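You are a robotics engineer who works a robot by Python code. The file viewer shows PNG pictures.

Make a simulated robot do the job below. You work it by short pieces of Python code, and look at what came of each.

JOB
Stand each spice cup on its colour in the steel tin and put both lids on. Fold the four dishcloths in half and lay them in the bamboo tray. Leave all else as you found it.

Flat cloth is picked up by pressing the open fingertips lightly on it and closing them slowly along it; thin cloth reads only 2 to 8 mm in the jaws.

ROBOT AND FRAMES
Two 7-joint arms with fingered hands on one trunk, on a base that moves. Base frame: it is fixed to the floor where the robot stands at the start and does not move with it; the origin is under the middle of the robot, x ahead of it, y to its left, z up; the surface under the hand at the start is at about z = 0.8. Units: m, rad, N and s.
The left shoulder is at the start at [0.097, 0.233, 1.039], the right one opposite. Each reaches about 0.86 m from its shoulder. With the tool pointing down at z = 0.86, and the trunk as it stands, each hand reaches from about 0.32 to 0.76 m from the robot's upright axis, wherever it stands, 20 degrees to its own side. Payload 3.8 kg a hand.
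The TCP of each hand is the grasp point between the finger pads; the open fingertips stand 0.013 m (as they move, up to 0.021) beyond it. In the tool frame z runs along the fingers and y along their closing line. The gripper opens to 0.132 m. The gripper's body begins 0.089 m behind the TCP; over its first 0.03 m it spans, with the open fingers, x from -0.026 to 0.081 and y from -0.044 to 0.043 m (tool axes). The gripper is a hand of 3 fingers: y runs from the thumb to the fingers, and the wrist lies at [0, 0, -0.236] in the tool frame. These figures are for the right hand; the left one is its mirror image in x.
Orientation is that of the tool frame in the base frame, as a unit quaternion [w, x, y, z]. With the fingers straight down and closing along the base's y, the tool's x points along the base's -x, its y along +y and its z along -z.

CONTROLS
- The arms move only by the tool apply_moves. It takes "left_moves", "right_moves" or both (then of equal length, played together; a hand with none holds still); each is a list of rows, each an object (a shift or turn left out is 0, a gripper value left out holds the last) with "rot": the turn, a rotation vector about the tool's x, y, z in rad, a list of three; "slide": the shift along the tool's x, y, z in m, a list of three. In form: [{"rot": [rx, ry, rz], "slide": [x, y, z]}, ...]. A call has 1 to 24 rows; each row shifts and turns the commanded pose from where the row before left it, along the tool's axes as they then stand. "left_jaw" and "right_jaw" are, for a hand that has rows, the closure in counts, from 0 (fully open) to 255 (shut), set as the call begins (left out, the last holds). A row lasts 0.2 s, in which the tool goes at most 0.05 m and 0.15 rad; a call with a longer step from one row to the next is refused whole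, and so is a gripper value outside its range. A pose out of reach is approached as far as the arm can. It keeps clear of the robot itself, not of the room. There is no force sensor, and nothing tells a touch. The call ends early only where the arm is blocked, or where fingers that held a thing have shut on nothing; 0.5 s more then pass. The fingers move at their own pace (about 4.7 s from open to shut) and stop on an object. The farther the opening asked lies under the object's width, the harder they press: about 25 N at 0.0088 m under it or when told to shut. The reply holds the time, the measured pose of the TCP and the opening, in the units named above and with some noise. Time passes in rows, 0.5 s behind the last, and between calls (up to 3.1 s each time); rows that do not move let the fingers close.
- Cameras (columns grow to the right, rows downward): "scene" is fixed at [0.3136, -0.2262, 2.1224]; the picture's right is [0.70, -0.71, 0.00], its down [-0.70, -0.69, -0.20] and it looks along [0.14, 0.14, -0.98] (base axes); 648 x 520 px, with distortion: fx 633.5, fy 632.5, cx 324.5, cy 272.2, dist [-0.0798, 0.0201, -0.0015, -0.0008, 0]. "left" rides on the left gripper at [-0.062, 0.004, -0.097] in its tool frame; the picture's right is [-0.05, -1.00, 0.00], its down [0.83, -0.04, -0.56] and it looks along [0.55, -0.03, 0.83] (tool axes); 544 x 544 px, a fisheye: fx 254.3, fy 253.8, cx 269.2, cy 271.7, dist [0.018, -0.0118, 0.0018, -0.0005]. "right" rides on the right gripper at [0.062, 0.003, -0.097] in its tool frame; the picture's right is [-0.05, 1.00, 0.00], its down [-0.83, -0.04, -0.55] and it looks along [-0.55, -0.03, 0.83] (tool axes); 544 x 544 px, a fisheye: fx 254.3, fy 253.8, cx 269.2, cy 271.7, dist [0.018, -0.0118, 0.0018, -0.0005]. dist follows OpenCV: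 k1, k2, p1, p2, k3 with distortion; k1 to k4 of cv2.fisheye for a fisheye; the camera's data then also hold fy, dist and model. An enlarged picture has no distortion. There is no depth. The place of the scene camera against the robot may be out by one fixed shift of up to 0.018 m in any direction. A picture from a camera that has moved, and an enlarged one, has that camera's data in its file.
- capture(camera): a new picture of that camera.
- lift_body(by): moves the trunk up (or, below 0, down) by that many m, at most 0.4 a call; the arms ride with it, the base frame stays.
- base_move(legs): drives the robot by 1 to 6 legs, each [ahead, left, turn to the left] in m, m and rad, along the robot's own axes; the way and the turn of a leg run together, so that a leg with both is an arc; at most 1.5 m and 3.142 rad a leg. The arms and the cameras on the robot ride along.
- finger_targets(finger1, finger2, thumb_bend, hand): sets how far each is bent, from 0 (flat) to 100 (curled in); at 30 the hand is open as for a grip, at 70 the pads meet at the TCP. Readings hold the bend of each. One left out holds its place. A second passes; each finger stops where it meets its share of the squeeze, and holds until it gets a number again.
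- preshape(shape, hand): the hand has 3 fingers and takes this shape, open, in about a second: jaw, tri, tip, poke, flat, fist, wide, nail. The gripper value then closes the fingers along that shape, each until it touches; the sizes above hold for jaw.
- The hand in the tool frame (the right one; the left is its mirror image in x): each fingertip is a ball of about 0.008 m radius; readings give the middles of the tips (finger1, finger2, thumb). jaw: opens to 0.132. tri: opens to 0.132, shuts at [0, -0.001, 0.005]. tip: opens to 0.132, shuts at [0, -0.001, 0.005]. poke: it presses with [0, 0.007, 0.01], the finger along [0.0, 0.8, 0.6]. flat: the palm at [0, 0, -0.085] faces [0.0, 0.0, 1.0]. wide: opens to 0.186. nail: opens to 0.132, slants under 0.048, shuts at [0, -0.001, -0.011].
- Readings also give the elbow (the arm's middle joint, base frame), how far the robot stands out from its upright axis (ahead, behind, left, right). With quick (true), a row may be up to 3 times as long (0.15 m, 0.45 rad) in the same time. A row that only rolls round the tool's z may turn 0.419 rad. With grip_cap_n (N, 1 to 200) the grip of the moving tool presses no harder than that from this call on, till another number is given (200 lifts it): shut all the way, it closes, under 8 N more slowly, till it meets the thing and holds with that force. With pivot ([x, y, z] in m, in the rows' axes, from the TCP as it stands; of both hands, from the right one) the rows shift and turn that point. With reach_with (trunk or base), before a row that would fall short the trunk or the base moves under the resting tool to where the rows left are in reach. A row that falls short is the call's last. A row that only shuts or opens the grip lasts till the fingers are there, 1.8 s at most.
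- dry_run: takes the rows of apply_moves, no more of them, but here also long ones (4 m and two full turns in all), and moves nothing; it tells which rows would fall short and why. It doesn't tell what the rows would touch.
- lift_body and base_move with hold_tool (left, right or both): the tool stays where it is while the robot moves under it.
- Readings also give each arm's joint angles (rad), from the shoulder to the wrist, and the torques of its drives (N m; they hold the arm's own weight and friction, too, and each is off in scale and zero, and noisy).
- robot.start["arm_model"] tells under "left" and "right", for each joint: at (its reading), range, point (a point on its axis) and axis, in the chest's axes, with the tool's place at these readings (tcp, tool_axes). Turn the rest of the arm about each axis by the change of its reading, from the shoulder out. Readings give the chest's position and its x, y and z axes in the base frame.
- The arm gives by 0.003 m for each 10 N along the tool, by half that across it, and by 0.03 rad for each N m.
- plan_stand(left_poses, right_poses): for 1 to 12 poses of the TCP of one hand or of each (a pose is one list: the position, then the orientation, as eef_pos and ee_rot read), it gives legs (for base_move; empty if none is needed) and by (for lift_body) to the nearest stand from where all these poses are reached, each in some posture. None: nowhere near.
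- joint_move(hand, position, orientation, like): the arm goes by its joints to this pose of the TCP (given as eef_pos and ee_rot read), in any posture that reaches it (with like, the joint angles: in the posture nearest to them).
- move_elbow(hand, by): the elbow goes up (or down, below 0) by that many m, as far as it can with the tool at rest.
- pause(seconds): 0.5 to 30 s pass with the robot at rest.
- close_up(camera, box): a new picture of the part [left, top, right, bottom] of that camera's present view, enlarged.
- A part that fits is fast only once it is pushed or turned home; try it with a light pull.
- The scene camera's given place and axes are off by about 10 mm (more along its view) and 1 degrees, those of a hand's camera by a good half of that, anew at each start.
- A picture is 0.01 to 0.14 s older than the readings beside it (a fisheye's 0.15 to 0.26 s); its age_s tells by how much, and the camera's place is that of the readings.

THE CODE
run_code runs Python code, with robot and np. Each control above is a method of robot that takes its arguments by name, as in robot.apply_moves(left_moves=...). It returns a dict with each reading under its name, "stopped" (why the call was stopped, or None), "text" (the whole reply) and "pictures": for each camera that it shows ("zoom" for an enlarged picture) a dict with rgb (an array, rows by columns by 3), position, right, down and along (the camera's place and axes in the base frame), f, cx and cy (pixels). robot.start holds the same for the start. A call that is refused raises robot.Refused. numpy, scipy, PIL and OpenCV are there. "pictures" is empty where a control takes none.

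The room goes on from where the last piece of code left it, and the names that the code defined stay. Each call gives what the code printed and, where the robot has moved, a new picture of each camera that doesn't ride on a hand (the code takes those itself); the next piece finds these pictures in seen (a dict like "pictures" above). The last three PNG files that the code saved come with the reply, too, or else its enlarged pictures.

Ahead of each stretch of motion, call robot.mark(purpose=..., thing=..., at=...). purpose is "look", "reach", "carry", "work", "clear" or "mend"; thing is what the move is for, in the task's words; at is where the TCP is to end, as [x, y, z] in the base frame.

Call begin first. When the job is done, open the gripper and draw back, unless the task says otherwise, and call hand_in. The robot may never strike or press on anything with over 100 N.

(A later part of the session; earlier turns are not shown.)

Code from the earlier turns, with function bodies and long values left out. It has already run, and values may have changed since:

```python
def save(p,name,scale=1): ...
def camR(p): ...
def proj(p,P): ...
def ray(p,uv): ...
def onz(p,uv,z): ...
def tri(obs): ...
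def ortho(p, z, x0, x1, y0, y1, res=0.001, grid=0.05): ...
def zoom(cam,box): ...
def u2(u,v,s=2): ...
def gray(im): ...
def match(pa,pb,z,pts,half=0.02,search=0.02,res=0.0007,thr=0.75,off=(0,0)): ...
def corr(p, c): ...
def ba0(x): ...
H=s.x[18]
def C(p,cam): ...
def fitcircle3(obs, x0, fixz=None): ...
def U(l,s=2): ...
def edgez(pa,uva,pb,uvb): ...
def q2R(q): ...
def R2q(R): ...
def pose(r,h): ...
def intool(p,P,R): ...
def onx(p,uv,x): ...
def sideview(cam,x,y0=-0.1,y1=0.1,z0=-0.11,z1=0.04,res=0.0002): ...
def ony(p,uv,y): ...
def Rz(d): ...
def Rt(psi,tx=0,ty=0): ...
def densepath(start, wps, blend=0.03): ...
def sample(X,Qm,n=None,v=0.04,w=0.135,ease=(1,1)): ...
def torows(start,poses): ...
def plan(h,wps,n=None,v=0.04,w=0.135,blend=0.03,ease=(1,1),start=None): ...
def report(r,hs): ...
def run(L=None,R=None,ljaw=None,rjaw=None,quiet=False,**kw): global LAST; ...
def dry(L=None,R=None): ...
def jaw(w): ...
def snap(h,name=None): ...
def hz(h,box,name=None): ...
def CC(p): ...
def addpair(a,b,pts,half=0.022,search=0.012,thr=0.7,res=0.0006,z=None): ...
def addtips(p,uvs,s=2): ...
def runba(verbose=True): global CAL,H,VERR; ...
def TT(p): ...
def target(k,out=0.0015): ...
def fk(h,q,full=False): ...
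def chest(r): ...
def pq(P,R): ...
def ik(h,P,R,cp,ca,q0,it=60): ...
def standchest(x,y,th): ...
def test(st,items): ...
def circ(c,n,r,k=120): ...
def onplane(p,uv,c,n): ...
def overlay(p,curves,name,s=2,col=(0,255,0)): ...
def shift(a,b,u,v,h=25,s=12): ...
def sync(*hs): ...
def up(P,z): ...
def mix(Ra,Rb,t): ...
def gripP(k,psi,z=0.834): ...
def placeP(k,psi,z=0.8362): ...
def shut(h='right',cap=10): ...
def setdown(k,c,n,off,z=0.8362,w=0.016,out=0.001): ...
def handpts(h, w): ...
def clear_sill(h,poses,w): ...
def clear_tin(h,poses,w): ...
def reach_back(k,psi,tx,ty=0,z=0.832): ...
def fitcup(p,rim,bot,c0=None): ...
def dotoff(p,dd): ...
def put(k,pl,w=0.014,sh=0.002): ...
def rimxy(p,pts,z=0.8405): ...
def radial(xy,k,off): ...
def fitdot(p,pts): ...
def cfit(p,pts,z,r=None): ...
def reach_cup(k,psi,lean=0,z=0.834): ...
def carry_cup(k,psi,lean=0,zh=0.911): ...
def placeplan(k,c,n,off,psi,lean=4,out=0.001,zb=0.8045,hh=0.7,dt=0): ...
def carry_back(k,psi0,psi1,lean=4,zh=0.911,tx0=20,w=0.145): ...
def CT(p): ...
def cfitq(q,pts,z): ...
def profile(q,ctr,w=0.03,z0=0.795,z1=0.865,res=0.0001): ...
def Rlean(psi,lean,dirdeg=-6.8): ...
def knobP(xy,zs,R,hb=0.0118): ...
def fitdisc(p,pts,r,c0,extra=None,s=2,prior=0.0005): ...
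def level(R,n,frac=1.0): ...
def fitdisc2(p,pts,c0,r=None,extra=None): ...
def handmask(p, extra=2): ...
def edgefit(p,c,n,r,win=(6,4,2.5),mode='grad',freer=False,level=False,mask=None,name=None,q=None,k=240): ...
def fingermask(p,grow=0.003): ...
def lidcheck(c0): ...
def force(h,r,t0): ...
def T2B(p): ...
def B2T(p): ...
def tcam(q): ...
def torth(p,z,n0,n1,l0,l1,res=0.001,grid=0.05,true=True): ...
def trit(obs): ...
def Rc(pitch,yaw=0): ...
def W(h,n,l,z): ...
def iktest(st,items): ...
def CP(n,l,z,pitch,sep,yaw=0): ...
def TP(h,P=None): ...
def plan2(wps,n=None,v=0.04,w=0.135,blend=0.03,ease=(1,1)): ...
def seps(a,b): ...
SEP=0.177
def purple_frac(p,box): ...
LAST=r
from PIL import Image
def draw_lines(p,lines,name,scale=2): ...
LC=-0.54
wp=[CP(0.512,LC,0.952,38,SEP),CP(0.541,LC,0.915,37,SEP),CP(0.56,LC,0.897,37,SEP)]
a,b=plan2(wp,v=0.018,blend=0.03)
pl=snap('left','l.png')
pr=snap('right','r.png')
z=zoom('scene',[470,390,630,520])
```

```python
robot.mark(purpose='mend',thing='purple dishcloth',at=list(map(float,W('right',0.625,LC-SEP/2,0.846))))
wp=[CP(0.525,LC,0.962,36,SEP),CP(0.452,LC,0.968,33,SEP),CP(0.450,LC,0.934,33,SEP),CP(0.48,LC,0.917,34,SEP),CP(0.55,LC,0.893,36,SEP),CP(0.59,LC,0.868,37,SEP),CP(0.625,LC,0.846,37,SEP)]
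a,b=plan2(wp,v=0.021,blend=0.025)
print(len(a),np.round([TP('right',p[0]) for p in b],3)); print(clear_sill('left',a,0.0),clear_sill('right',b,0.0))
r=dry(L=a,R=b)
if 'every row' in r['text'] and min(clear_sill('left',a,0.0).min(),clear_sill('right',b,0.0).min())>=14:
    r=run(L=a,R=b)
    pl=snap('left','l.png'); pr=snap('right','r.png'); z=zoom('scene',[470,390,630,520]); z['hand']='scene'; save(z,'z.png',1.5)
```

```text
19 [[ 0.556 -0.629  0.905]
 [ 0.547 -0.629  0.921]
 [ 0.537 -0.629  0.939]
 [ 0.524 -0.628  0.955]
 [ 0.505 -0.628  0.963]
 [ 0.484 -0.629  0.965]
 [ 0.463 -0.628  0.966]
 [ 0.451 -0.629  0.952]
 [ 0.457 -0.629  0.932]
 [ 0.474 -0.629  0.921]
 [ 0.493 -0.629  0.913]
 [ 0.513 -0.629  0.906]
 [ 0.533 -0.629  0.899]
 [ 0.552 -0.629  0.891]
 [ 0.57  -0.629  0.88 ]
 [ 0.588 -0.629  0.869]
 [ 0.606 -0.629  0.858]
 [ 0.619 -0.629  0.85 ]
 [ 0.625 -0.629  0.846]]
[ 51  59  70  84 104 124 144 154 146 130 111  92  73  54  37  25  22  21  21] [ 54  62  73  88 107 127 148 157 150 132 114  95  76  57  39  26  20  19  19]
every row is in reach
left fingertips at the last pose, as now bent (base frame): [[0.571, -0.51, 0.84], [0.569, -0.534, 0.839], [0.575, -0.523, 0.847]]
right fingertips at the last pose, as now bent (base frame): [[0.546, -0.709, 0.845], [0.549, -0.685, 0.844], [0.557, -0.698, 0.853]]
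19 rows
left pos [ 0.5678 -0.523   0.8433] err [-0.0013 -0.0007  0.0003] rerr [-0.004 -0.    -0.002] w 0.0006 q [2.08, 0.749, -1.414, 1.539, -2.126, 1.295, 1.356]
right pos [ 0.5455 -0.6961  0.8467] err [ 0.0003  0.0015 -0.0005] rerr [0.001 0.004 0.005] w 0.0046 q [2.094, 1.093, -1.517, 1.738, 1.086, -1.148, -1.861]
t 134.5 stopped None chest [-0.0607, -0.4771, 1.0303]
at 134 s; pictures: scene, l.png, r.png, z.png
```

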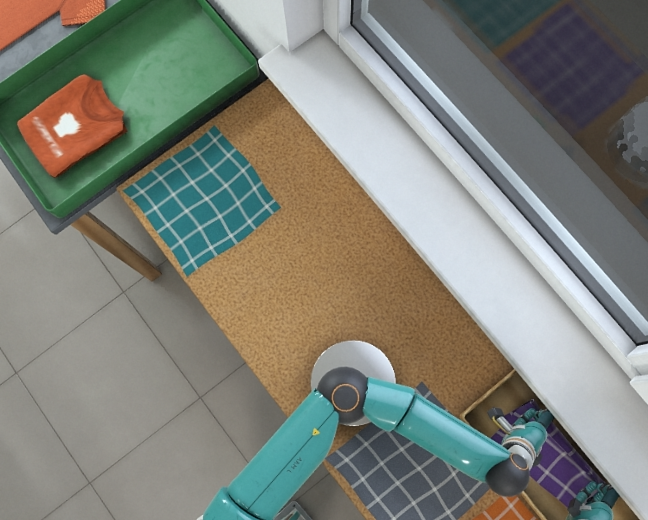

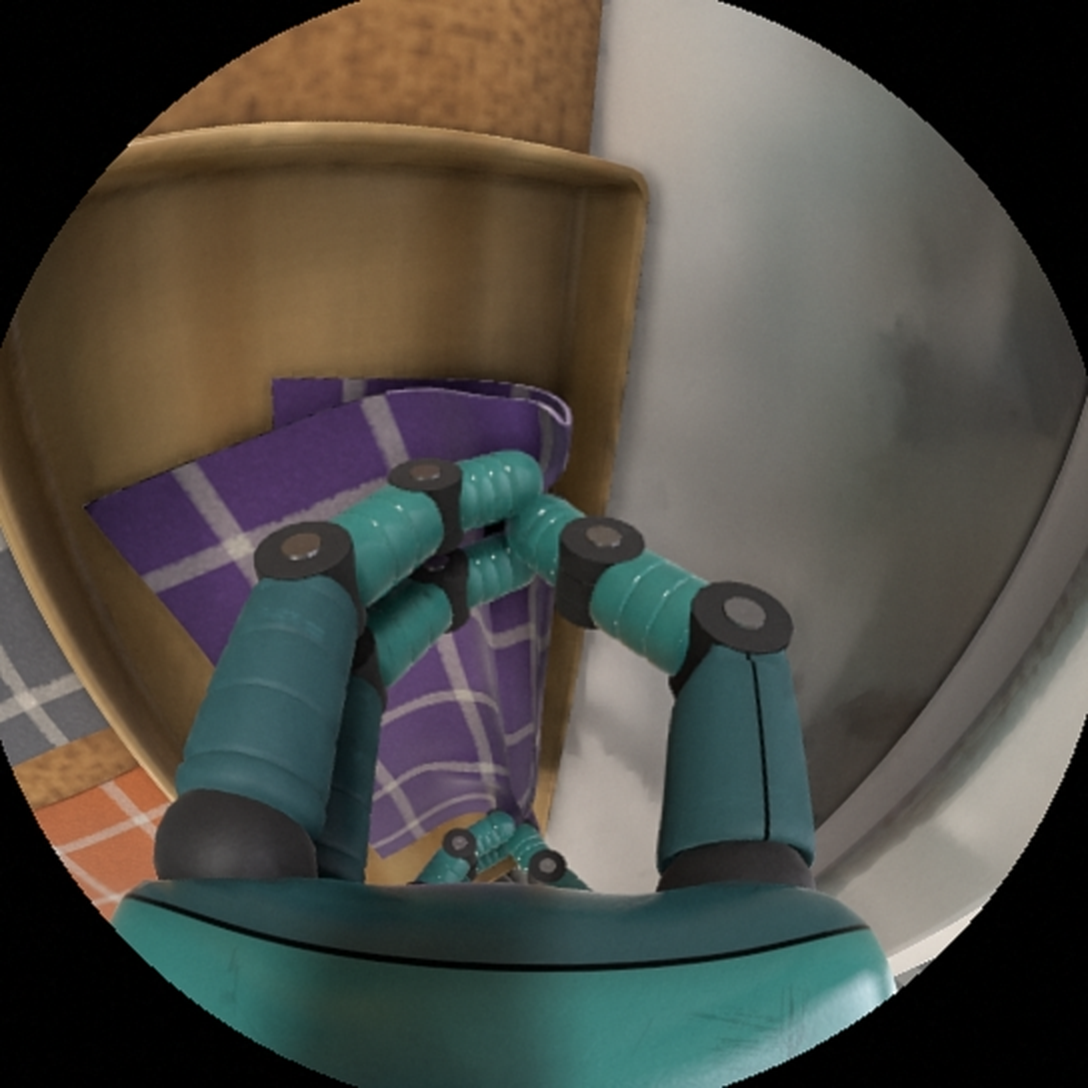

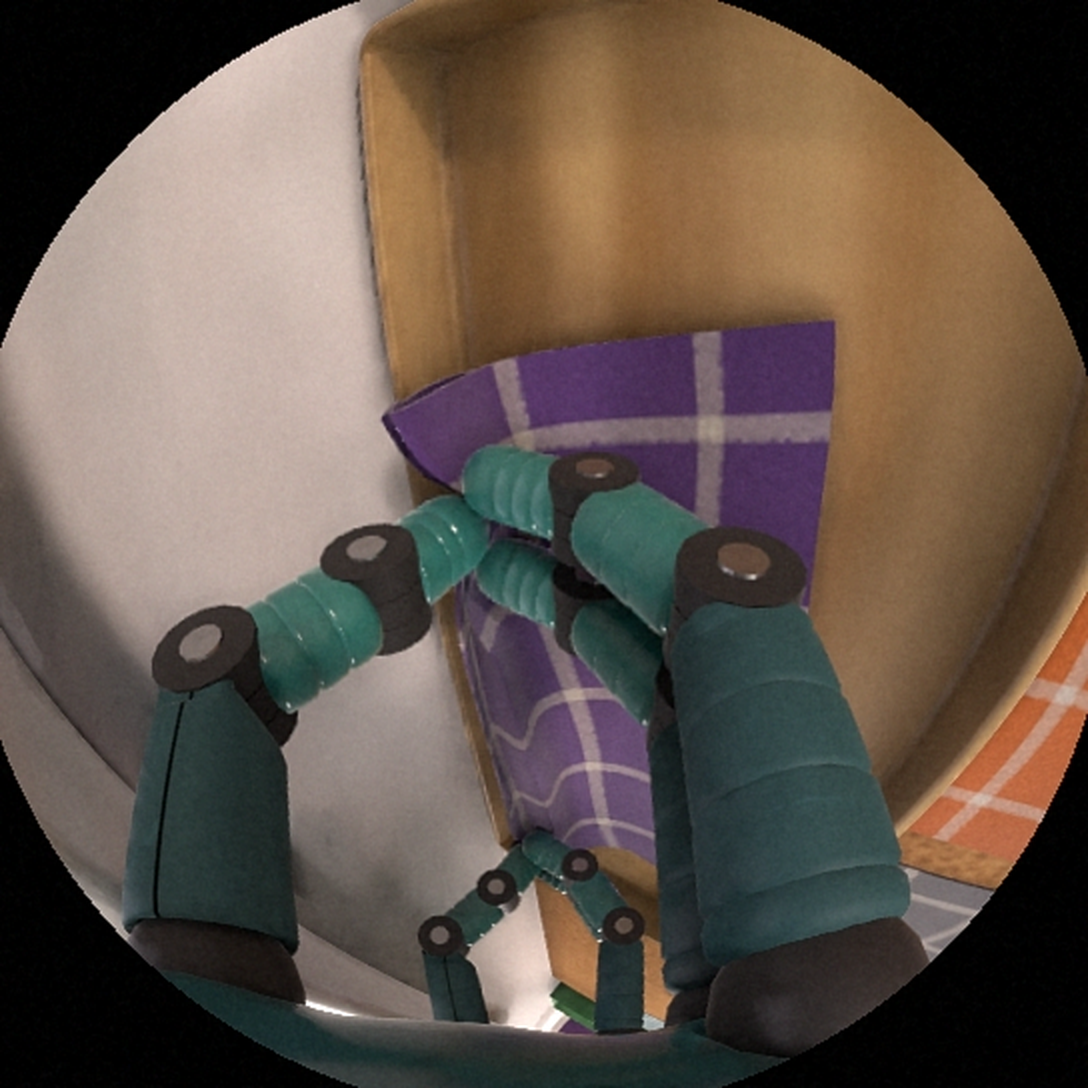

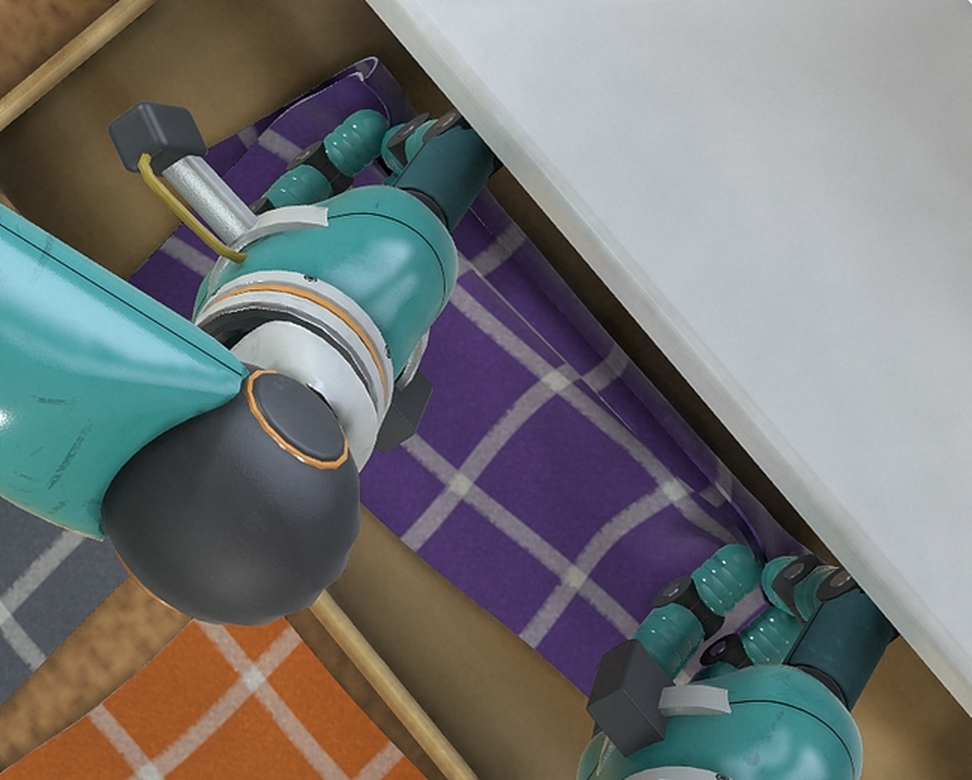

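```python
print('L top, bottom',np.round([B2T(x) for x in onz(CT(pl),U([(86,509),(273,379),(383,857)]),0.811)],4))
print('R top corner',np.round([B2T(x) for x in onz(CT(pr),U([(834,321)]),0.812)],4))
o1=torth(pl,0.811,0.48,0.70,-0.72,-0.34,res=0.0004); o2=torth(pr,0.811,0.48,0.70,-0.72,-0.34,res=0.0004)
Image.fromarray(np.vstack([o1,o2])).save('o.png')
zl=hz('left',[170,150,300,280],'a.png'); zr=hz('right',[180,140,300,260],'b.png')
```

```text
L top, bottom [[ 0.5292 -0.4308  0.811 ]
 [ 0.5798 -0.4135  0.811 ]
 [ 0.5698 -0.6576  0.811 ]]
R top corner [[ 0.5708 -0.6736  0.812 ]]
at 134 s; pictures: o.png, a.png, b.png
```

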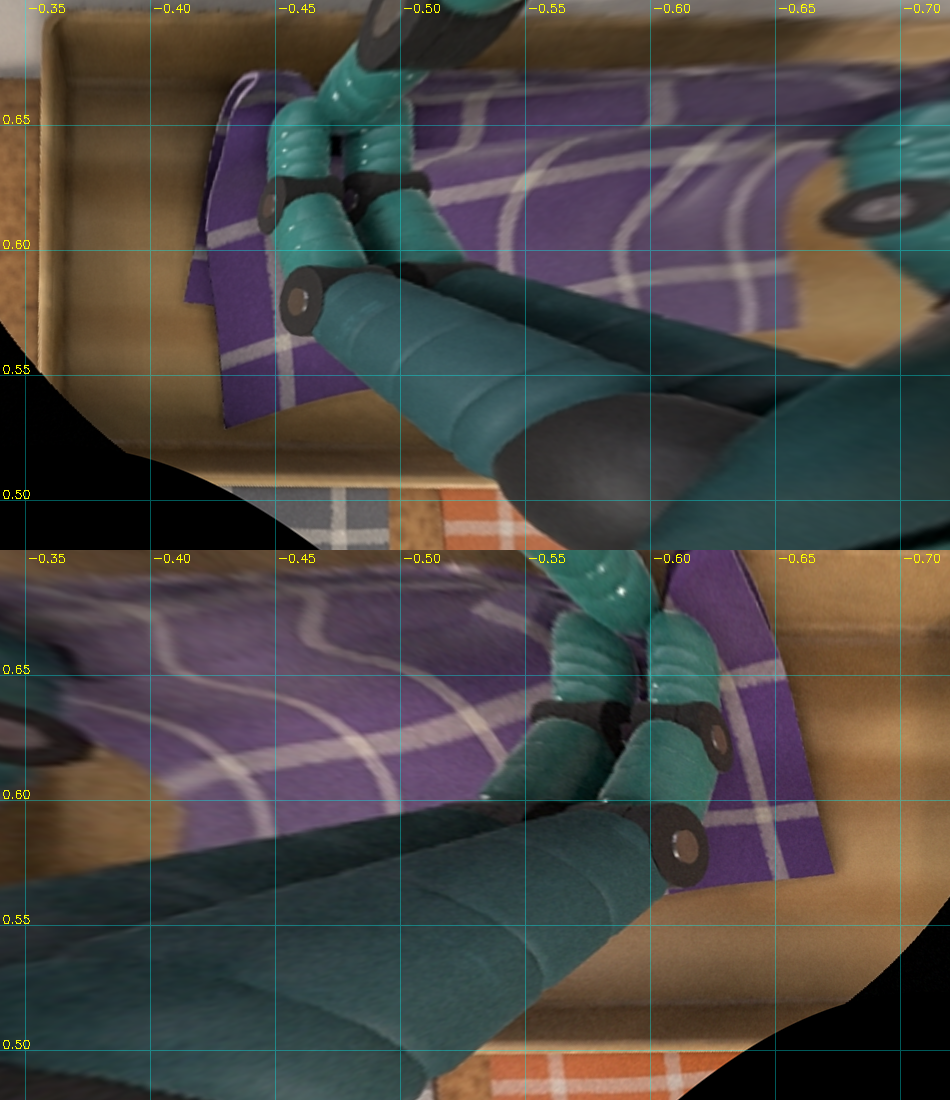

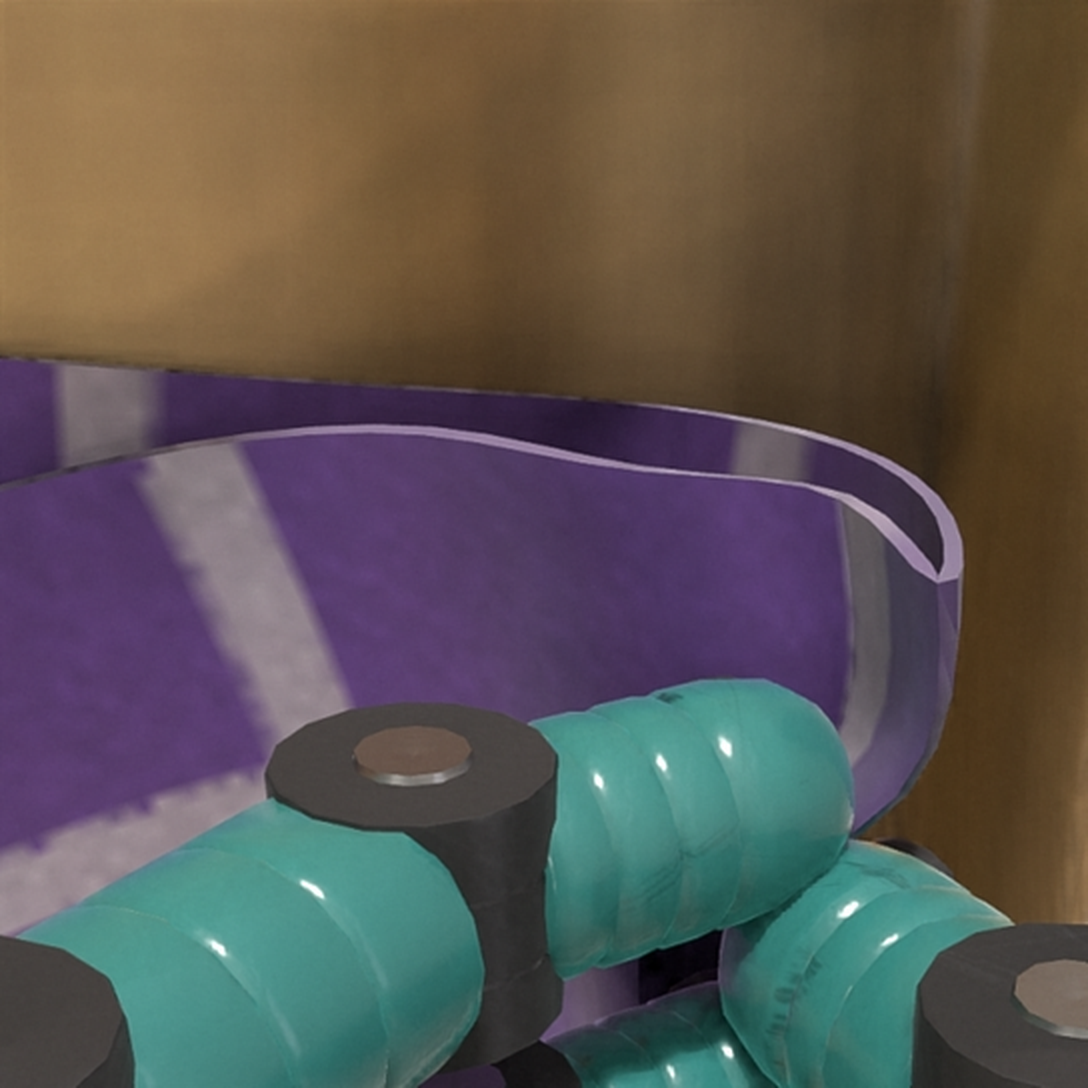

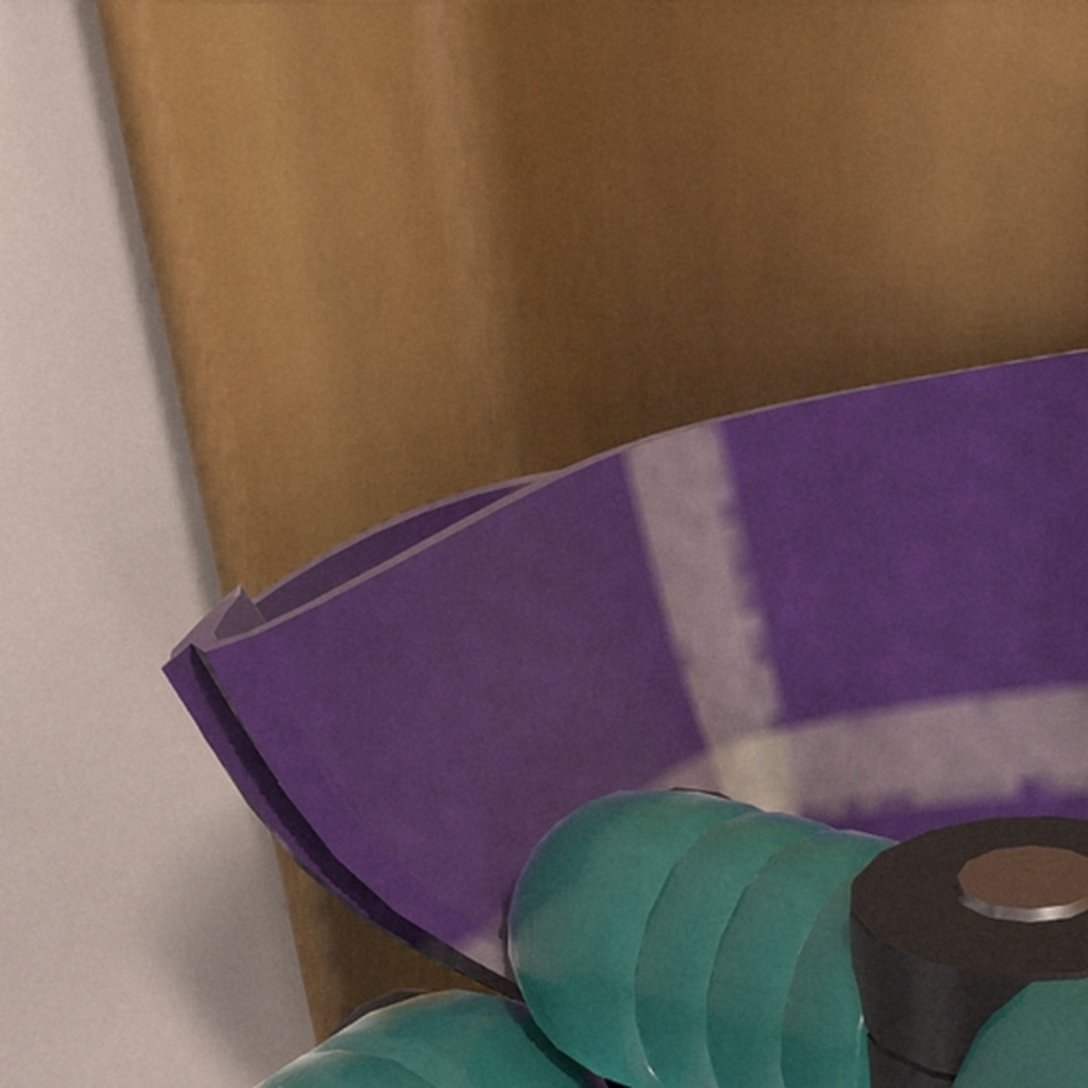

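```python
am=robot.start['arm_model']; print([np.round(j['range'],2).tolist() for j in am['left']['joints']] if 'joints' in am['left'] else am['left'].keys())
wp=[CP(0.59,LC,0.872,40,SEP),CP(0.578,LC,0.925,55,SEP),CP(0.588,LC,0.952,68,SEP),CP(0.598,LC,0.948,72,SEP)]
a,b=plan2(wp,v=0.021,blend=0.025)
print(len(a),np.round([TP('right',p[0]) for p in b],3)); print(clear_sill('left',a,0.0),clear_sill('right',b,0.0))
r=dry(L=a,R=b)
for n_,z_,p_ in ((0.598,0.948,72),(0.603,0.94,72),(0.607,0.93,72),(0.61,0.92,72),(0.61,0.91,70),(0.60,0.90,65),(0.59,0.89,55),(0.57,0.865,40)):
    c=CP(n_,LC,z_,p_,SEP); print(n_,z_,p_,clear_sill('left',[c[0]],0)[0],clear_sill('right',[c[1]],0)[0])
cp_,ca_=chest(LAST)
for h,path in (('left',a),('right',b)):
    q=np.array(LAST[h+'_joint angles'])
    for P,R_ in path:
        q,e,mg=ik(h,P,R_,cp_,ca_,q)
    pts=fk(h,q,True)[2]
    print(h,np.round(q,2),e,np.round(mg,2),np.round([B2T(cp_+ca_.T@p) for p in pts[3:]],3))
```

```text
dict_keys(['at', 'range', 'point', 'axis', 'slides', 'tcp', 'tool_axes'])
9 [[ 0.618 -0.629  0.851]
 [ 0.605 -0.629  0.861]
 [ 0.592 -0.628  0.874]
 [ 0.585 -0.629  0.892]
 [ 0.581 -0.628  0.911]
 [ 0.58  -0.628  0.929]
 [ 0.585 -0.628  0.944]
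 [ 0.592 -0.629  0.95 ]
 [ 0.598 -0.629  0.948]]
[21 21 23 31 37 37 30 23 17] [19 19 24 33 39 39 32 26 20]
every row is in reach
left fingertips at the last pose, as now bent (base frame): [[0.546, -0.507, 0.943], [0.544, -0.531, 0.943], [0.546, -0.519, 0.952]]
right fingertips at the last pose, as now bent (base frame): [[0.52, -0.706, 0.948], [0.524, -0.682, 0.948], [0.525, -0.695, 0.961]]
0.598 0.948 72 17 20
0.603 0.94 72 13 15
0.607 0.93 72 14 15
0.61 0.92 72 16 17
0.61 0.91 70 20 21
0.6 0.9 65 30 31
0.59 0.89 55 36 37
0.57 0.865 40 46 47
left [ 2.47  0.78 -1.93  1.97 -2.62  1.38  2.08] 0.00020966208641239834 [0.49 1.19 0.64 0.54 0.24 0.63 0.92] [[ 0.336 -0.194  1.165]
 [ 0.368 -0.278  1.122]
 [ 0.375 -0.451  1.018]
 [ 0.428 -0.451  1.001]]
right [ 2.06  1.22 -1.52  2.19  0.33 -1.36 -1.41] 1.3448300846419736e-05 [0.9  1.34 1.05 0.33 2.53 0.65 1.6 ] [[ 0.298 -0.911  1.086]
 [ 0.341 -0.823  1.066]
 [ 0.372 -0.628  1.022]
 [ 0.424 -0.628  1.005]]
at 134 s; pictures: scene
```

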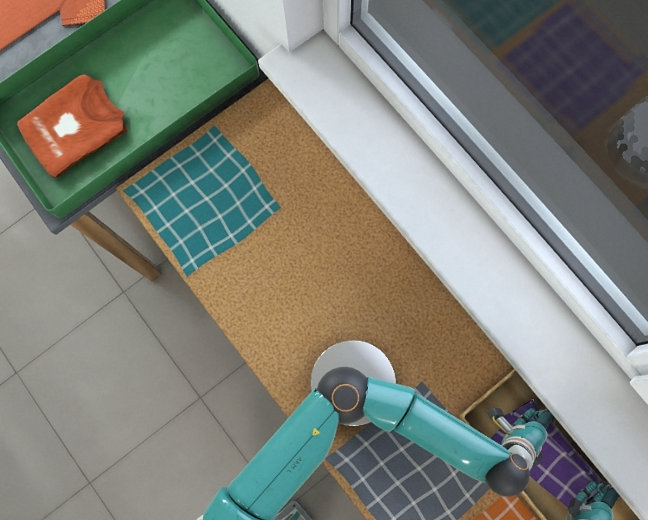

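```python
print(B2T(LAST['right_elbow']),B2T(LAST['left_elbow']))
robot.mark(purpose='mend',thing='purple dishcloth',at=list(map(float,b[-1][0])))
r=run(L=a,R=b)
print(B2T(LAST['right_elbow']),B2T(LAST['left_elbow']))
pl=snap('left','l.png'); pr=snap('right','r.png'); z=zoom('scene',[470,390,630,520]); z['hand']='scene'; save(z,'z.png',1.5)
```

```text
[ 0.32174997 -0.87485771  1.0829    ] [ 0.35802362 -0.18078028  1.0571    ]
9 rows
left pos [ 0.5411 -0.5189  0.9465] err [-0.0012  0.0002  0.0015] rerr [-0.005 -0.    -0.004] w 0.0006 q [2.173, 0.843, -1.546, 1.984, -2.745, 1.515, 1.796]
right pos [ 0.5186 -0.6932  0.9499] err [0.0002 0.0012 0.0007] rerr [0.002 0.002 0.003] w 0.0043 q [2.086, 1.229, -1.522, 2.187, 0.347, -1.353, -1.408]
t 136.7 stopped None chest [-0.0601, -0.4771, 1.0274]
[ 0.29785884 -0.91013467  1.086     ] [ 0.35025988 -0.15874453  1.0829    ]
at 138 s; pictures: scene, l.png, r.png, z.png
```

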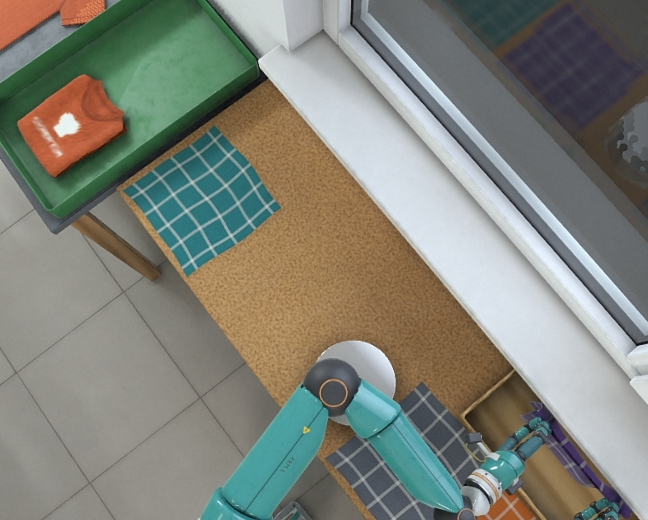

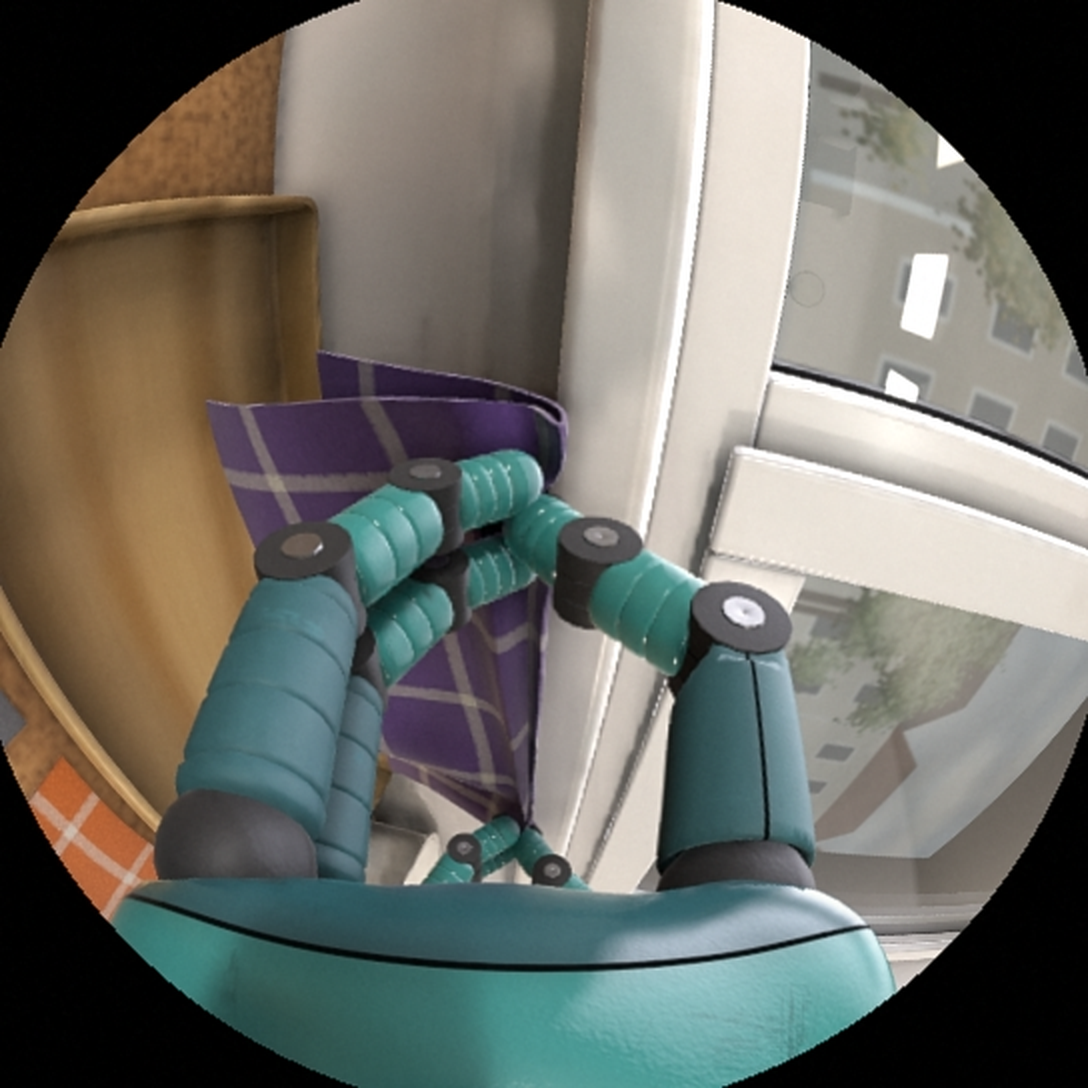

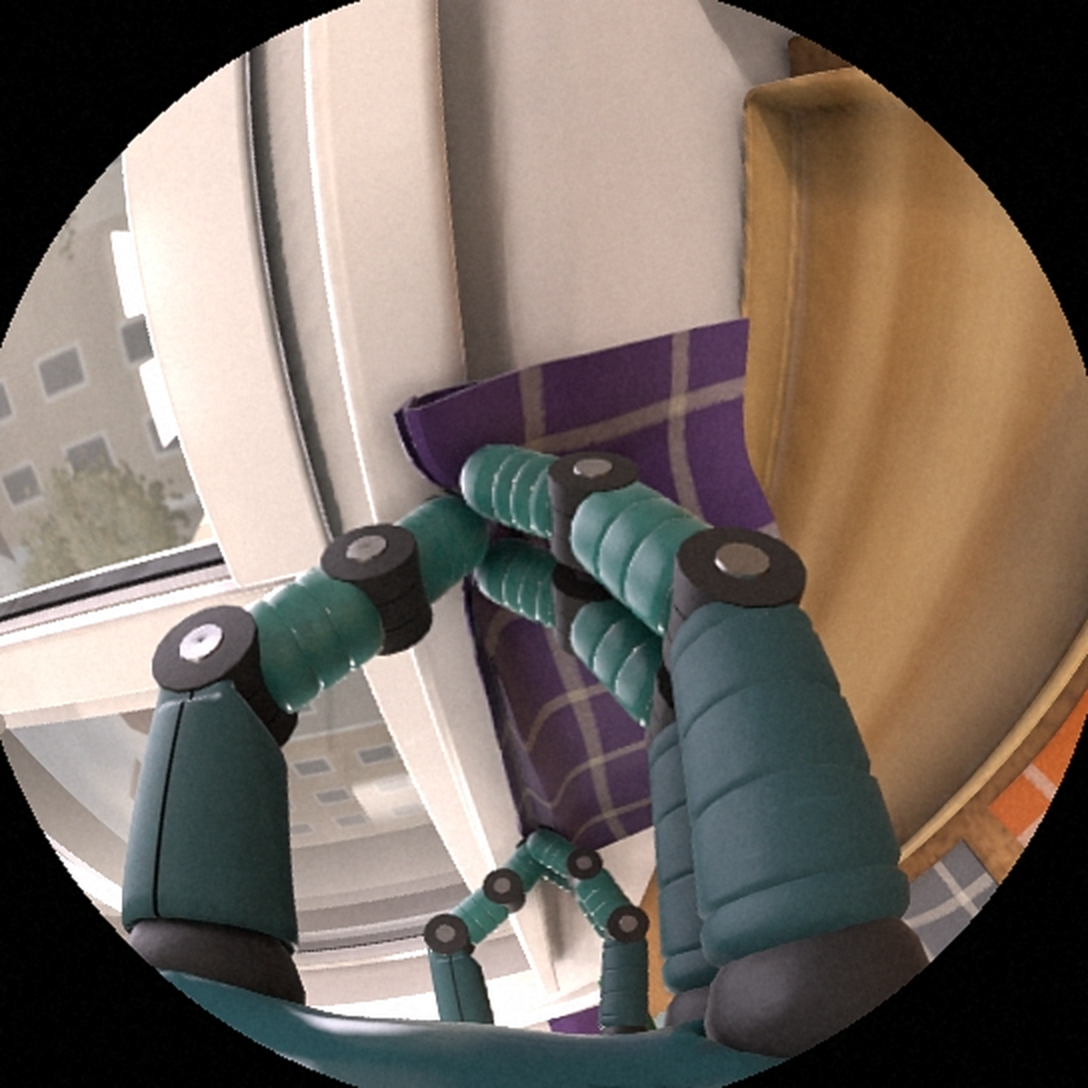

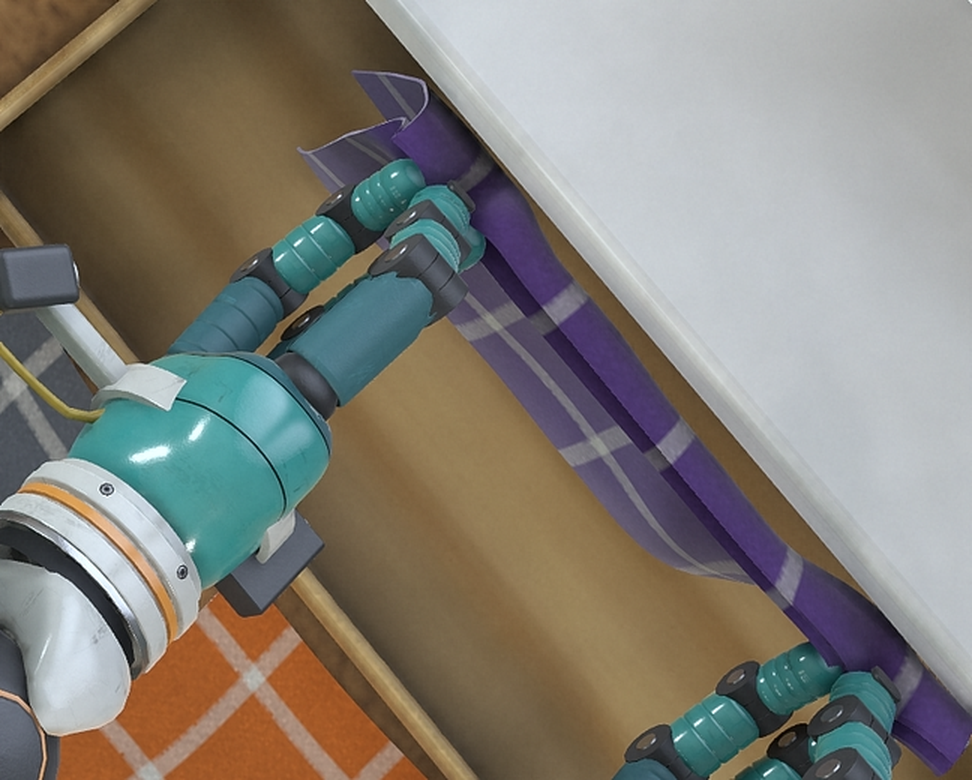

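```python
for a_,b_ in (((207,402),(299,150)),((318,351),(353,71))):
    X,e=tri([(CT(pl),U([a_])),(CT(z),U([b_],1.5))]); print(np.round(B2T(X),4),np.round(e,4))
for zz in (0.811,0.83,0.85,0.87):
    print(zz,'L',np.round([B2T(x)[:2] for x in onz(CT(pl),U([(207,402),(318,351)]),zz)],4).tolist(),'R',np.round([B2T(x)[:2] for x in onz(CT(pr),U([(748,319)]),zz)],4).tolist(),'S',np.round([B2T(x)[:2] for x in onz(CT(z),U([(299,150),(353,71),(570,463),(680,570)],1.5),zz)],4).tolist())
draw_lines(pl,[((0.629,-0.2,0.950),(0.629,-0.9,0.950),(255,0,0)),((0.629,-0.2,0.98),(0.629,-0.9,0.98),(0,160,0)),((0.678,-0.2,H),(0.678,-0.9,H),(0,0,255))],'l.png')
draw_lines(pr,[((0.629,-0.2,0.950),(0.629,-0.9,0.950),(255,0,0)),((0.629,-0.2,0.98),(0.629,-0.9,0.98),(0,160,0)),((0.678,-0.2,H),(0.678,-0.9,H),(0,0,255))],'r.png')
```

```text
[ 0.6079 -0.4292  0.8278] [0.0032 0.0032]
[ 0.6325 -0.4156  0.8617] [0.004 0.004]
0.811 L [[0.6197, -0.4378], [0.691, -0.4354]] R [[0.6902, -0.6509]] S [[0.6121, -0.4292], [0.6451, -0.4208], [0.6143, -0.5645], [0.6196, -0.6133]]
0.83 L [[0.606, -0.4317], [0.6692, -0.4296]] R [[0.6683, -0.6551]] S [[0.608, -0.4256], [0.6405, -0.4173], [0.6101, -0.559], [0.6154, -0.607]]
0.85 L [[0.5915, -0.4253], [0.6463, -0.4234]] R [[0.6452, -0.6596]] S [[0.6037, -0.4218], [0.6357, -0.4137], [0.6058, -0.5531], [0.611, -0.6004]]
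0.87 L [[0.5769, -0.4188], [0.6233, -0.4173]] R [[0.6221, -0.6641]] S [[0.5993, -0.4181], [0.6308, -0.4101], [0.6014, -0.5473], [0.6065, -0.5938]]
at 138 s; pictures: l.png, r.png
```

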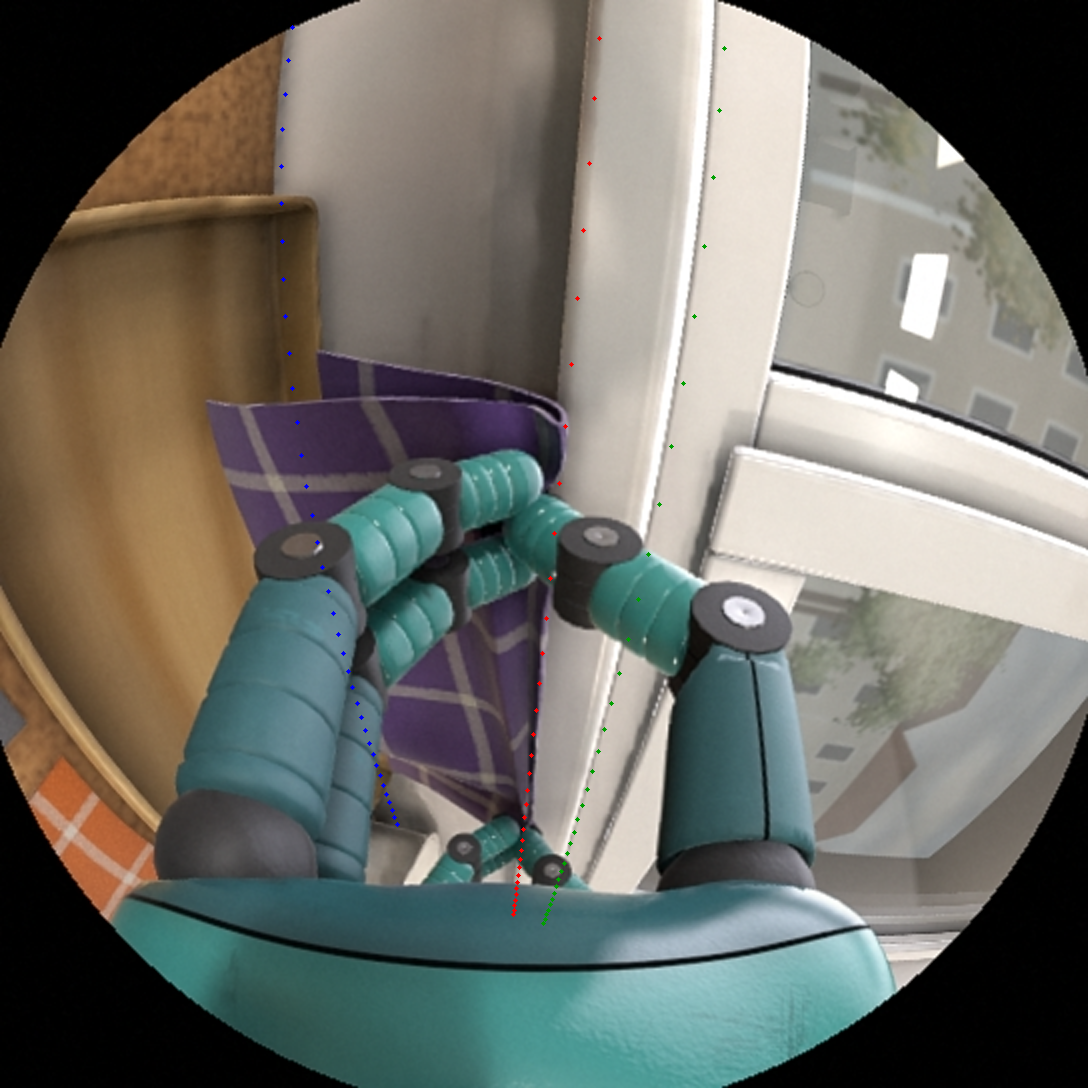

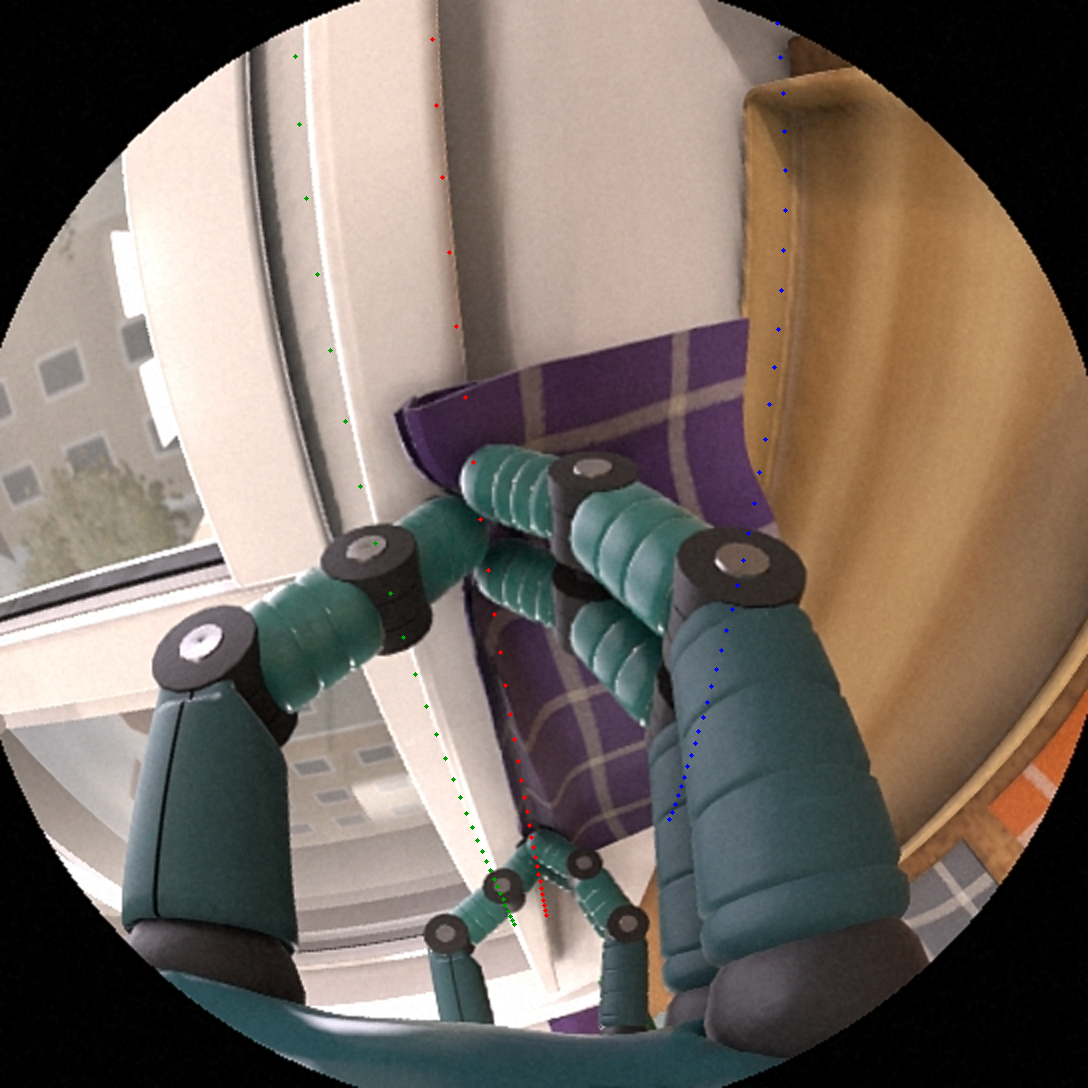

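```python
robot.mark(purpose='mend',thing='purple dishcloth',at=list(map(float,W('right',0.594,LC-SEP/2,0.842))))
wp=[CP(0.53,LC,0.966,52,SEP),CP(0.452,LC,0.968,35,SEP),CP(0.450,LC,0.934,33,SEP),CP(0.48,LC,0.915,34,SEP),CP(0.54,LC,0.885,36,SEP),CP(0.594,LC,0.842,37,SEP)]
a,b=plan2(wp,v=0.024,blend=0.025)
print(len(a),np.round([TP('right',p[0]) for p in b],3)); print(clear_sill('left',a,0.0),clear_sill('right',b,0.0))
r=dry(L=a,R=b)
if 'every row' in r['text'] and min(clear_sill('left',a,0.0).min(),clear_sill('right',b,0.0).min())>=14:
    r=run(L=a,R=b)
    pl=snap('left','l.png'); pr=snap('right','r.png'); z=zoom('scene',[470,390,630,520]); z['hand']='scene'; save(z,'z.png',1.5)
```

```text
16 [[ 0.588 -0.629  0.951]
 [ 0.568 -0.629  0.956]
 [ 0.545 -0.628  0.962]
 [ 0.521 -0.629  0.966]
 [ 0.497 -0.628  0.967]
 [ 0.473 -0.629  0.967]
 [ 0.453 -0.629  0.96 ]
 [ 0.454 -0.629  0.936]
 [ 0.471 -0.629  0.921]
 [ 0.492 -0.628  0.909]
 [ 0.514 -0.628  0.898]
 [ 0.535 -0.629  0.887]
 [ 0.555 -0.629  0.873]
 [ 0.573 -0.628  0.858]
 [ 0.587 -0.628  0.847]
 [ 0.594 -0.628  0.842]]
[ 27  47  69  92 116 138 155 150 132 112  91  71  54  43  41  42] [ 30  50  72  95 119 141 158 153 135 115  94  74  56  43  39  40]
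every row is in reach
left fingertips at the last pose, as now bent (base frame): [[0.541, -0.507, 0.835], [0.539, -0.531, 0.836], [0.544, -0.519, 0.842]]
right fingertips at the last pose, as now bent (base frame): [[0.515, -0.705, 0.841], [0.518, -0.682, 0.84], [0.526, -0.695, 0.849]]
16 rows
left pos [ 0.5381 -0.5189  0.8388] err [-0.0003 -0.0002 -0.0002] rerr [-0.     0.006 -0.004] w 0.0 q [2.073, 0.784, -1.408, 1.67, -2.143, 1.349, 1.435]
right pos [ 0.5141 -0.6925  0.8424] err [-0.0003  0.0014 -0.0008] rerr [0.002 0.004 0.003] w 0.0041 q [2.077, 1.14, -1.497, 1.874, 1.047, -1.199, -1.777]
t 141.4 stopped None chest [-0.0606, -0.477, 1.0288]
at 141 s; pictures: scene, l.png, r.png, z.png
```

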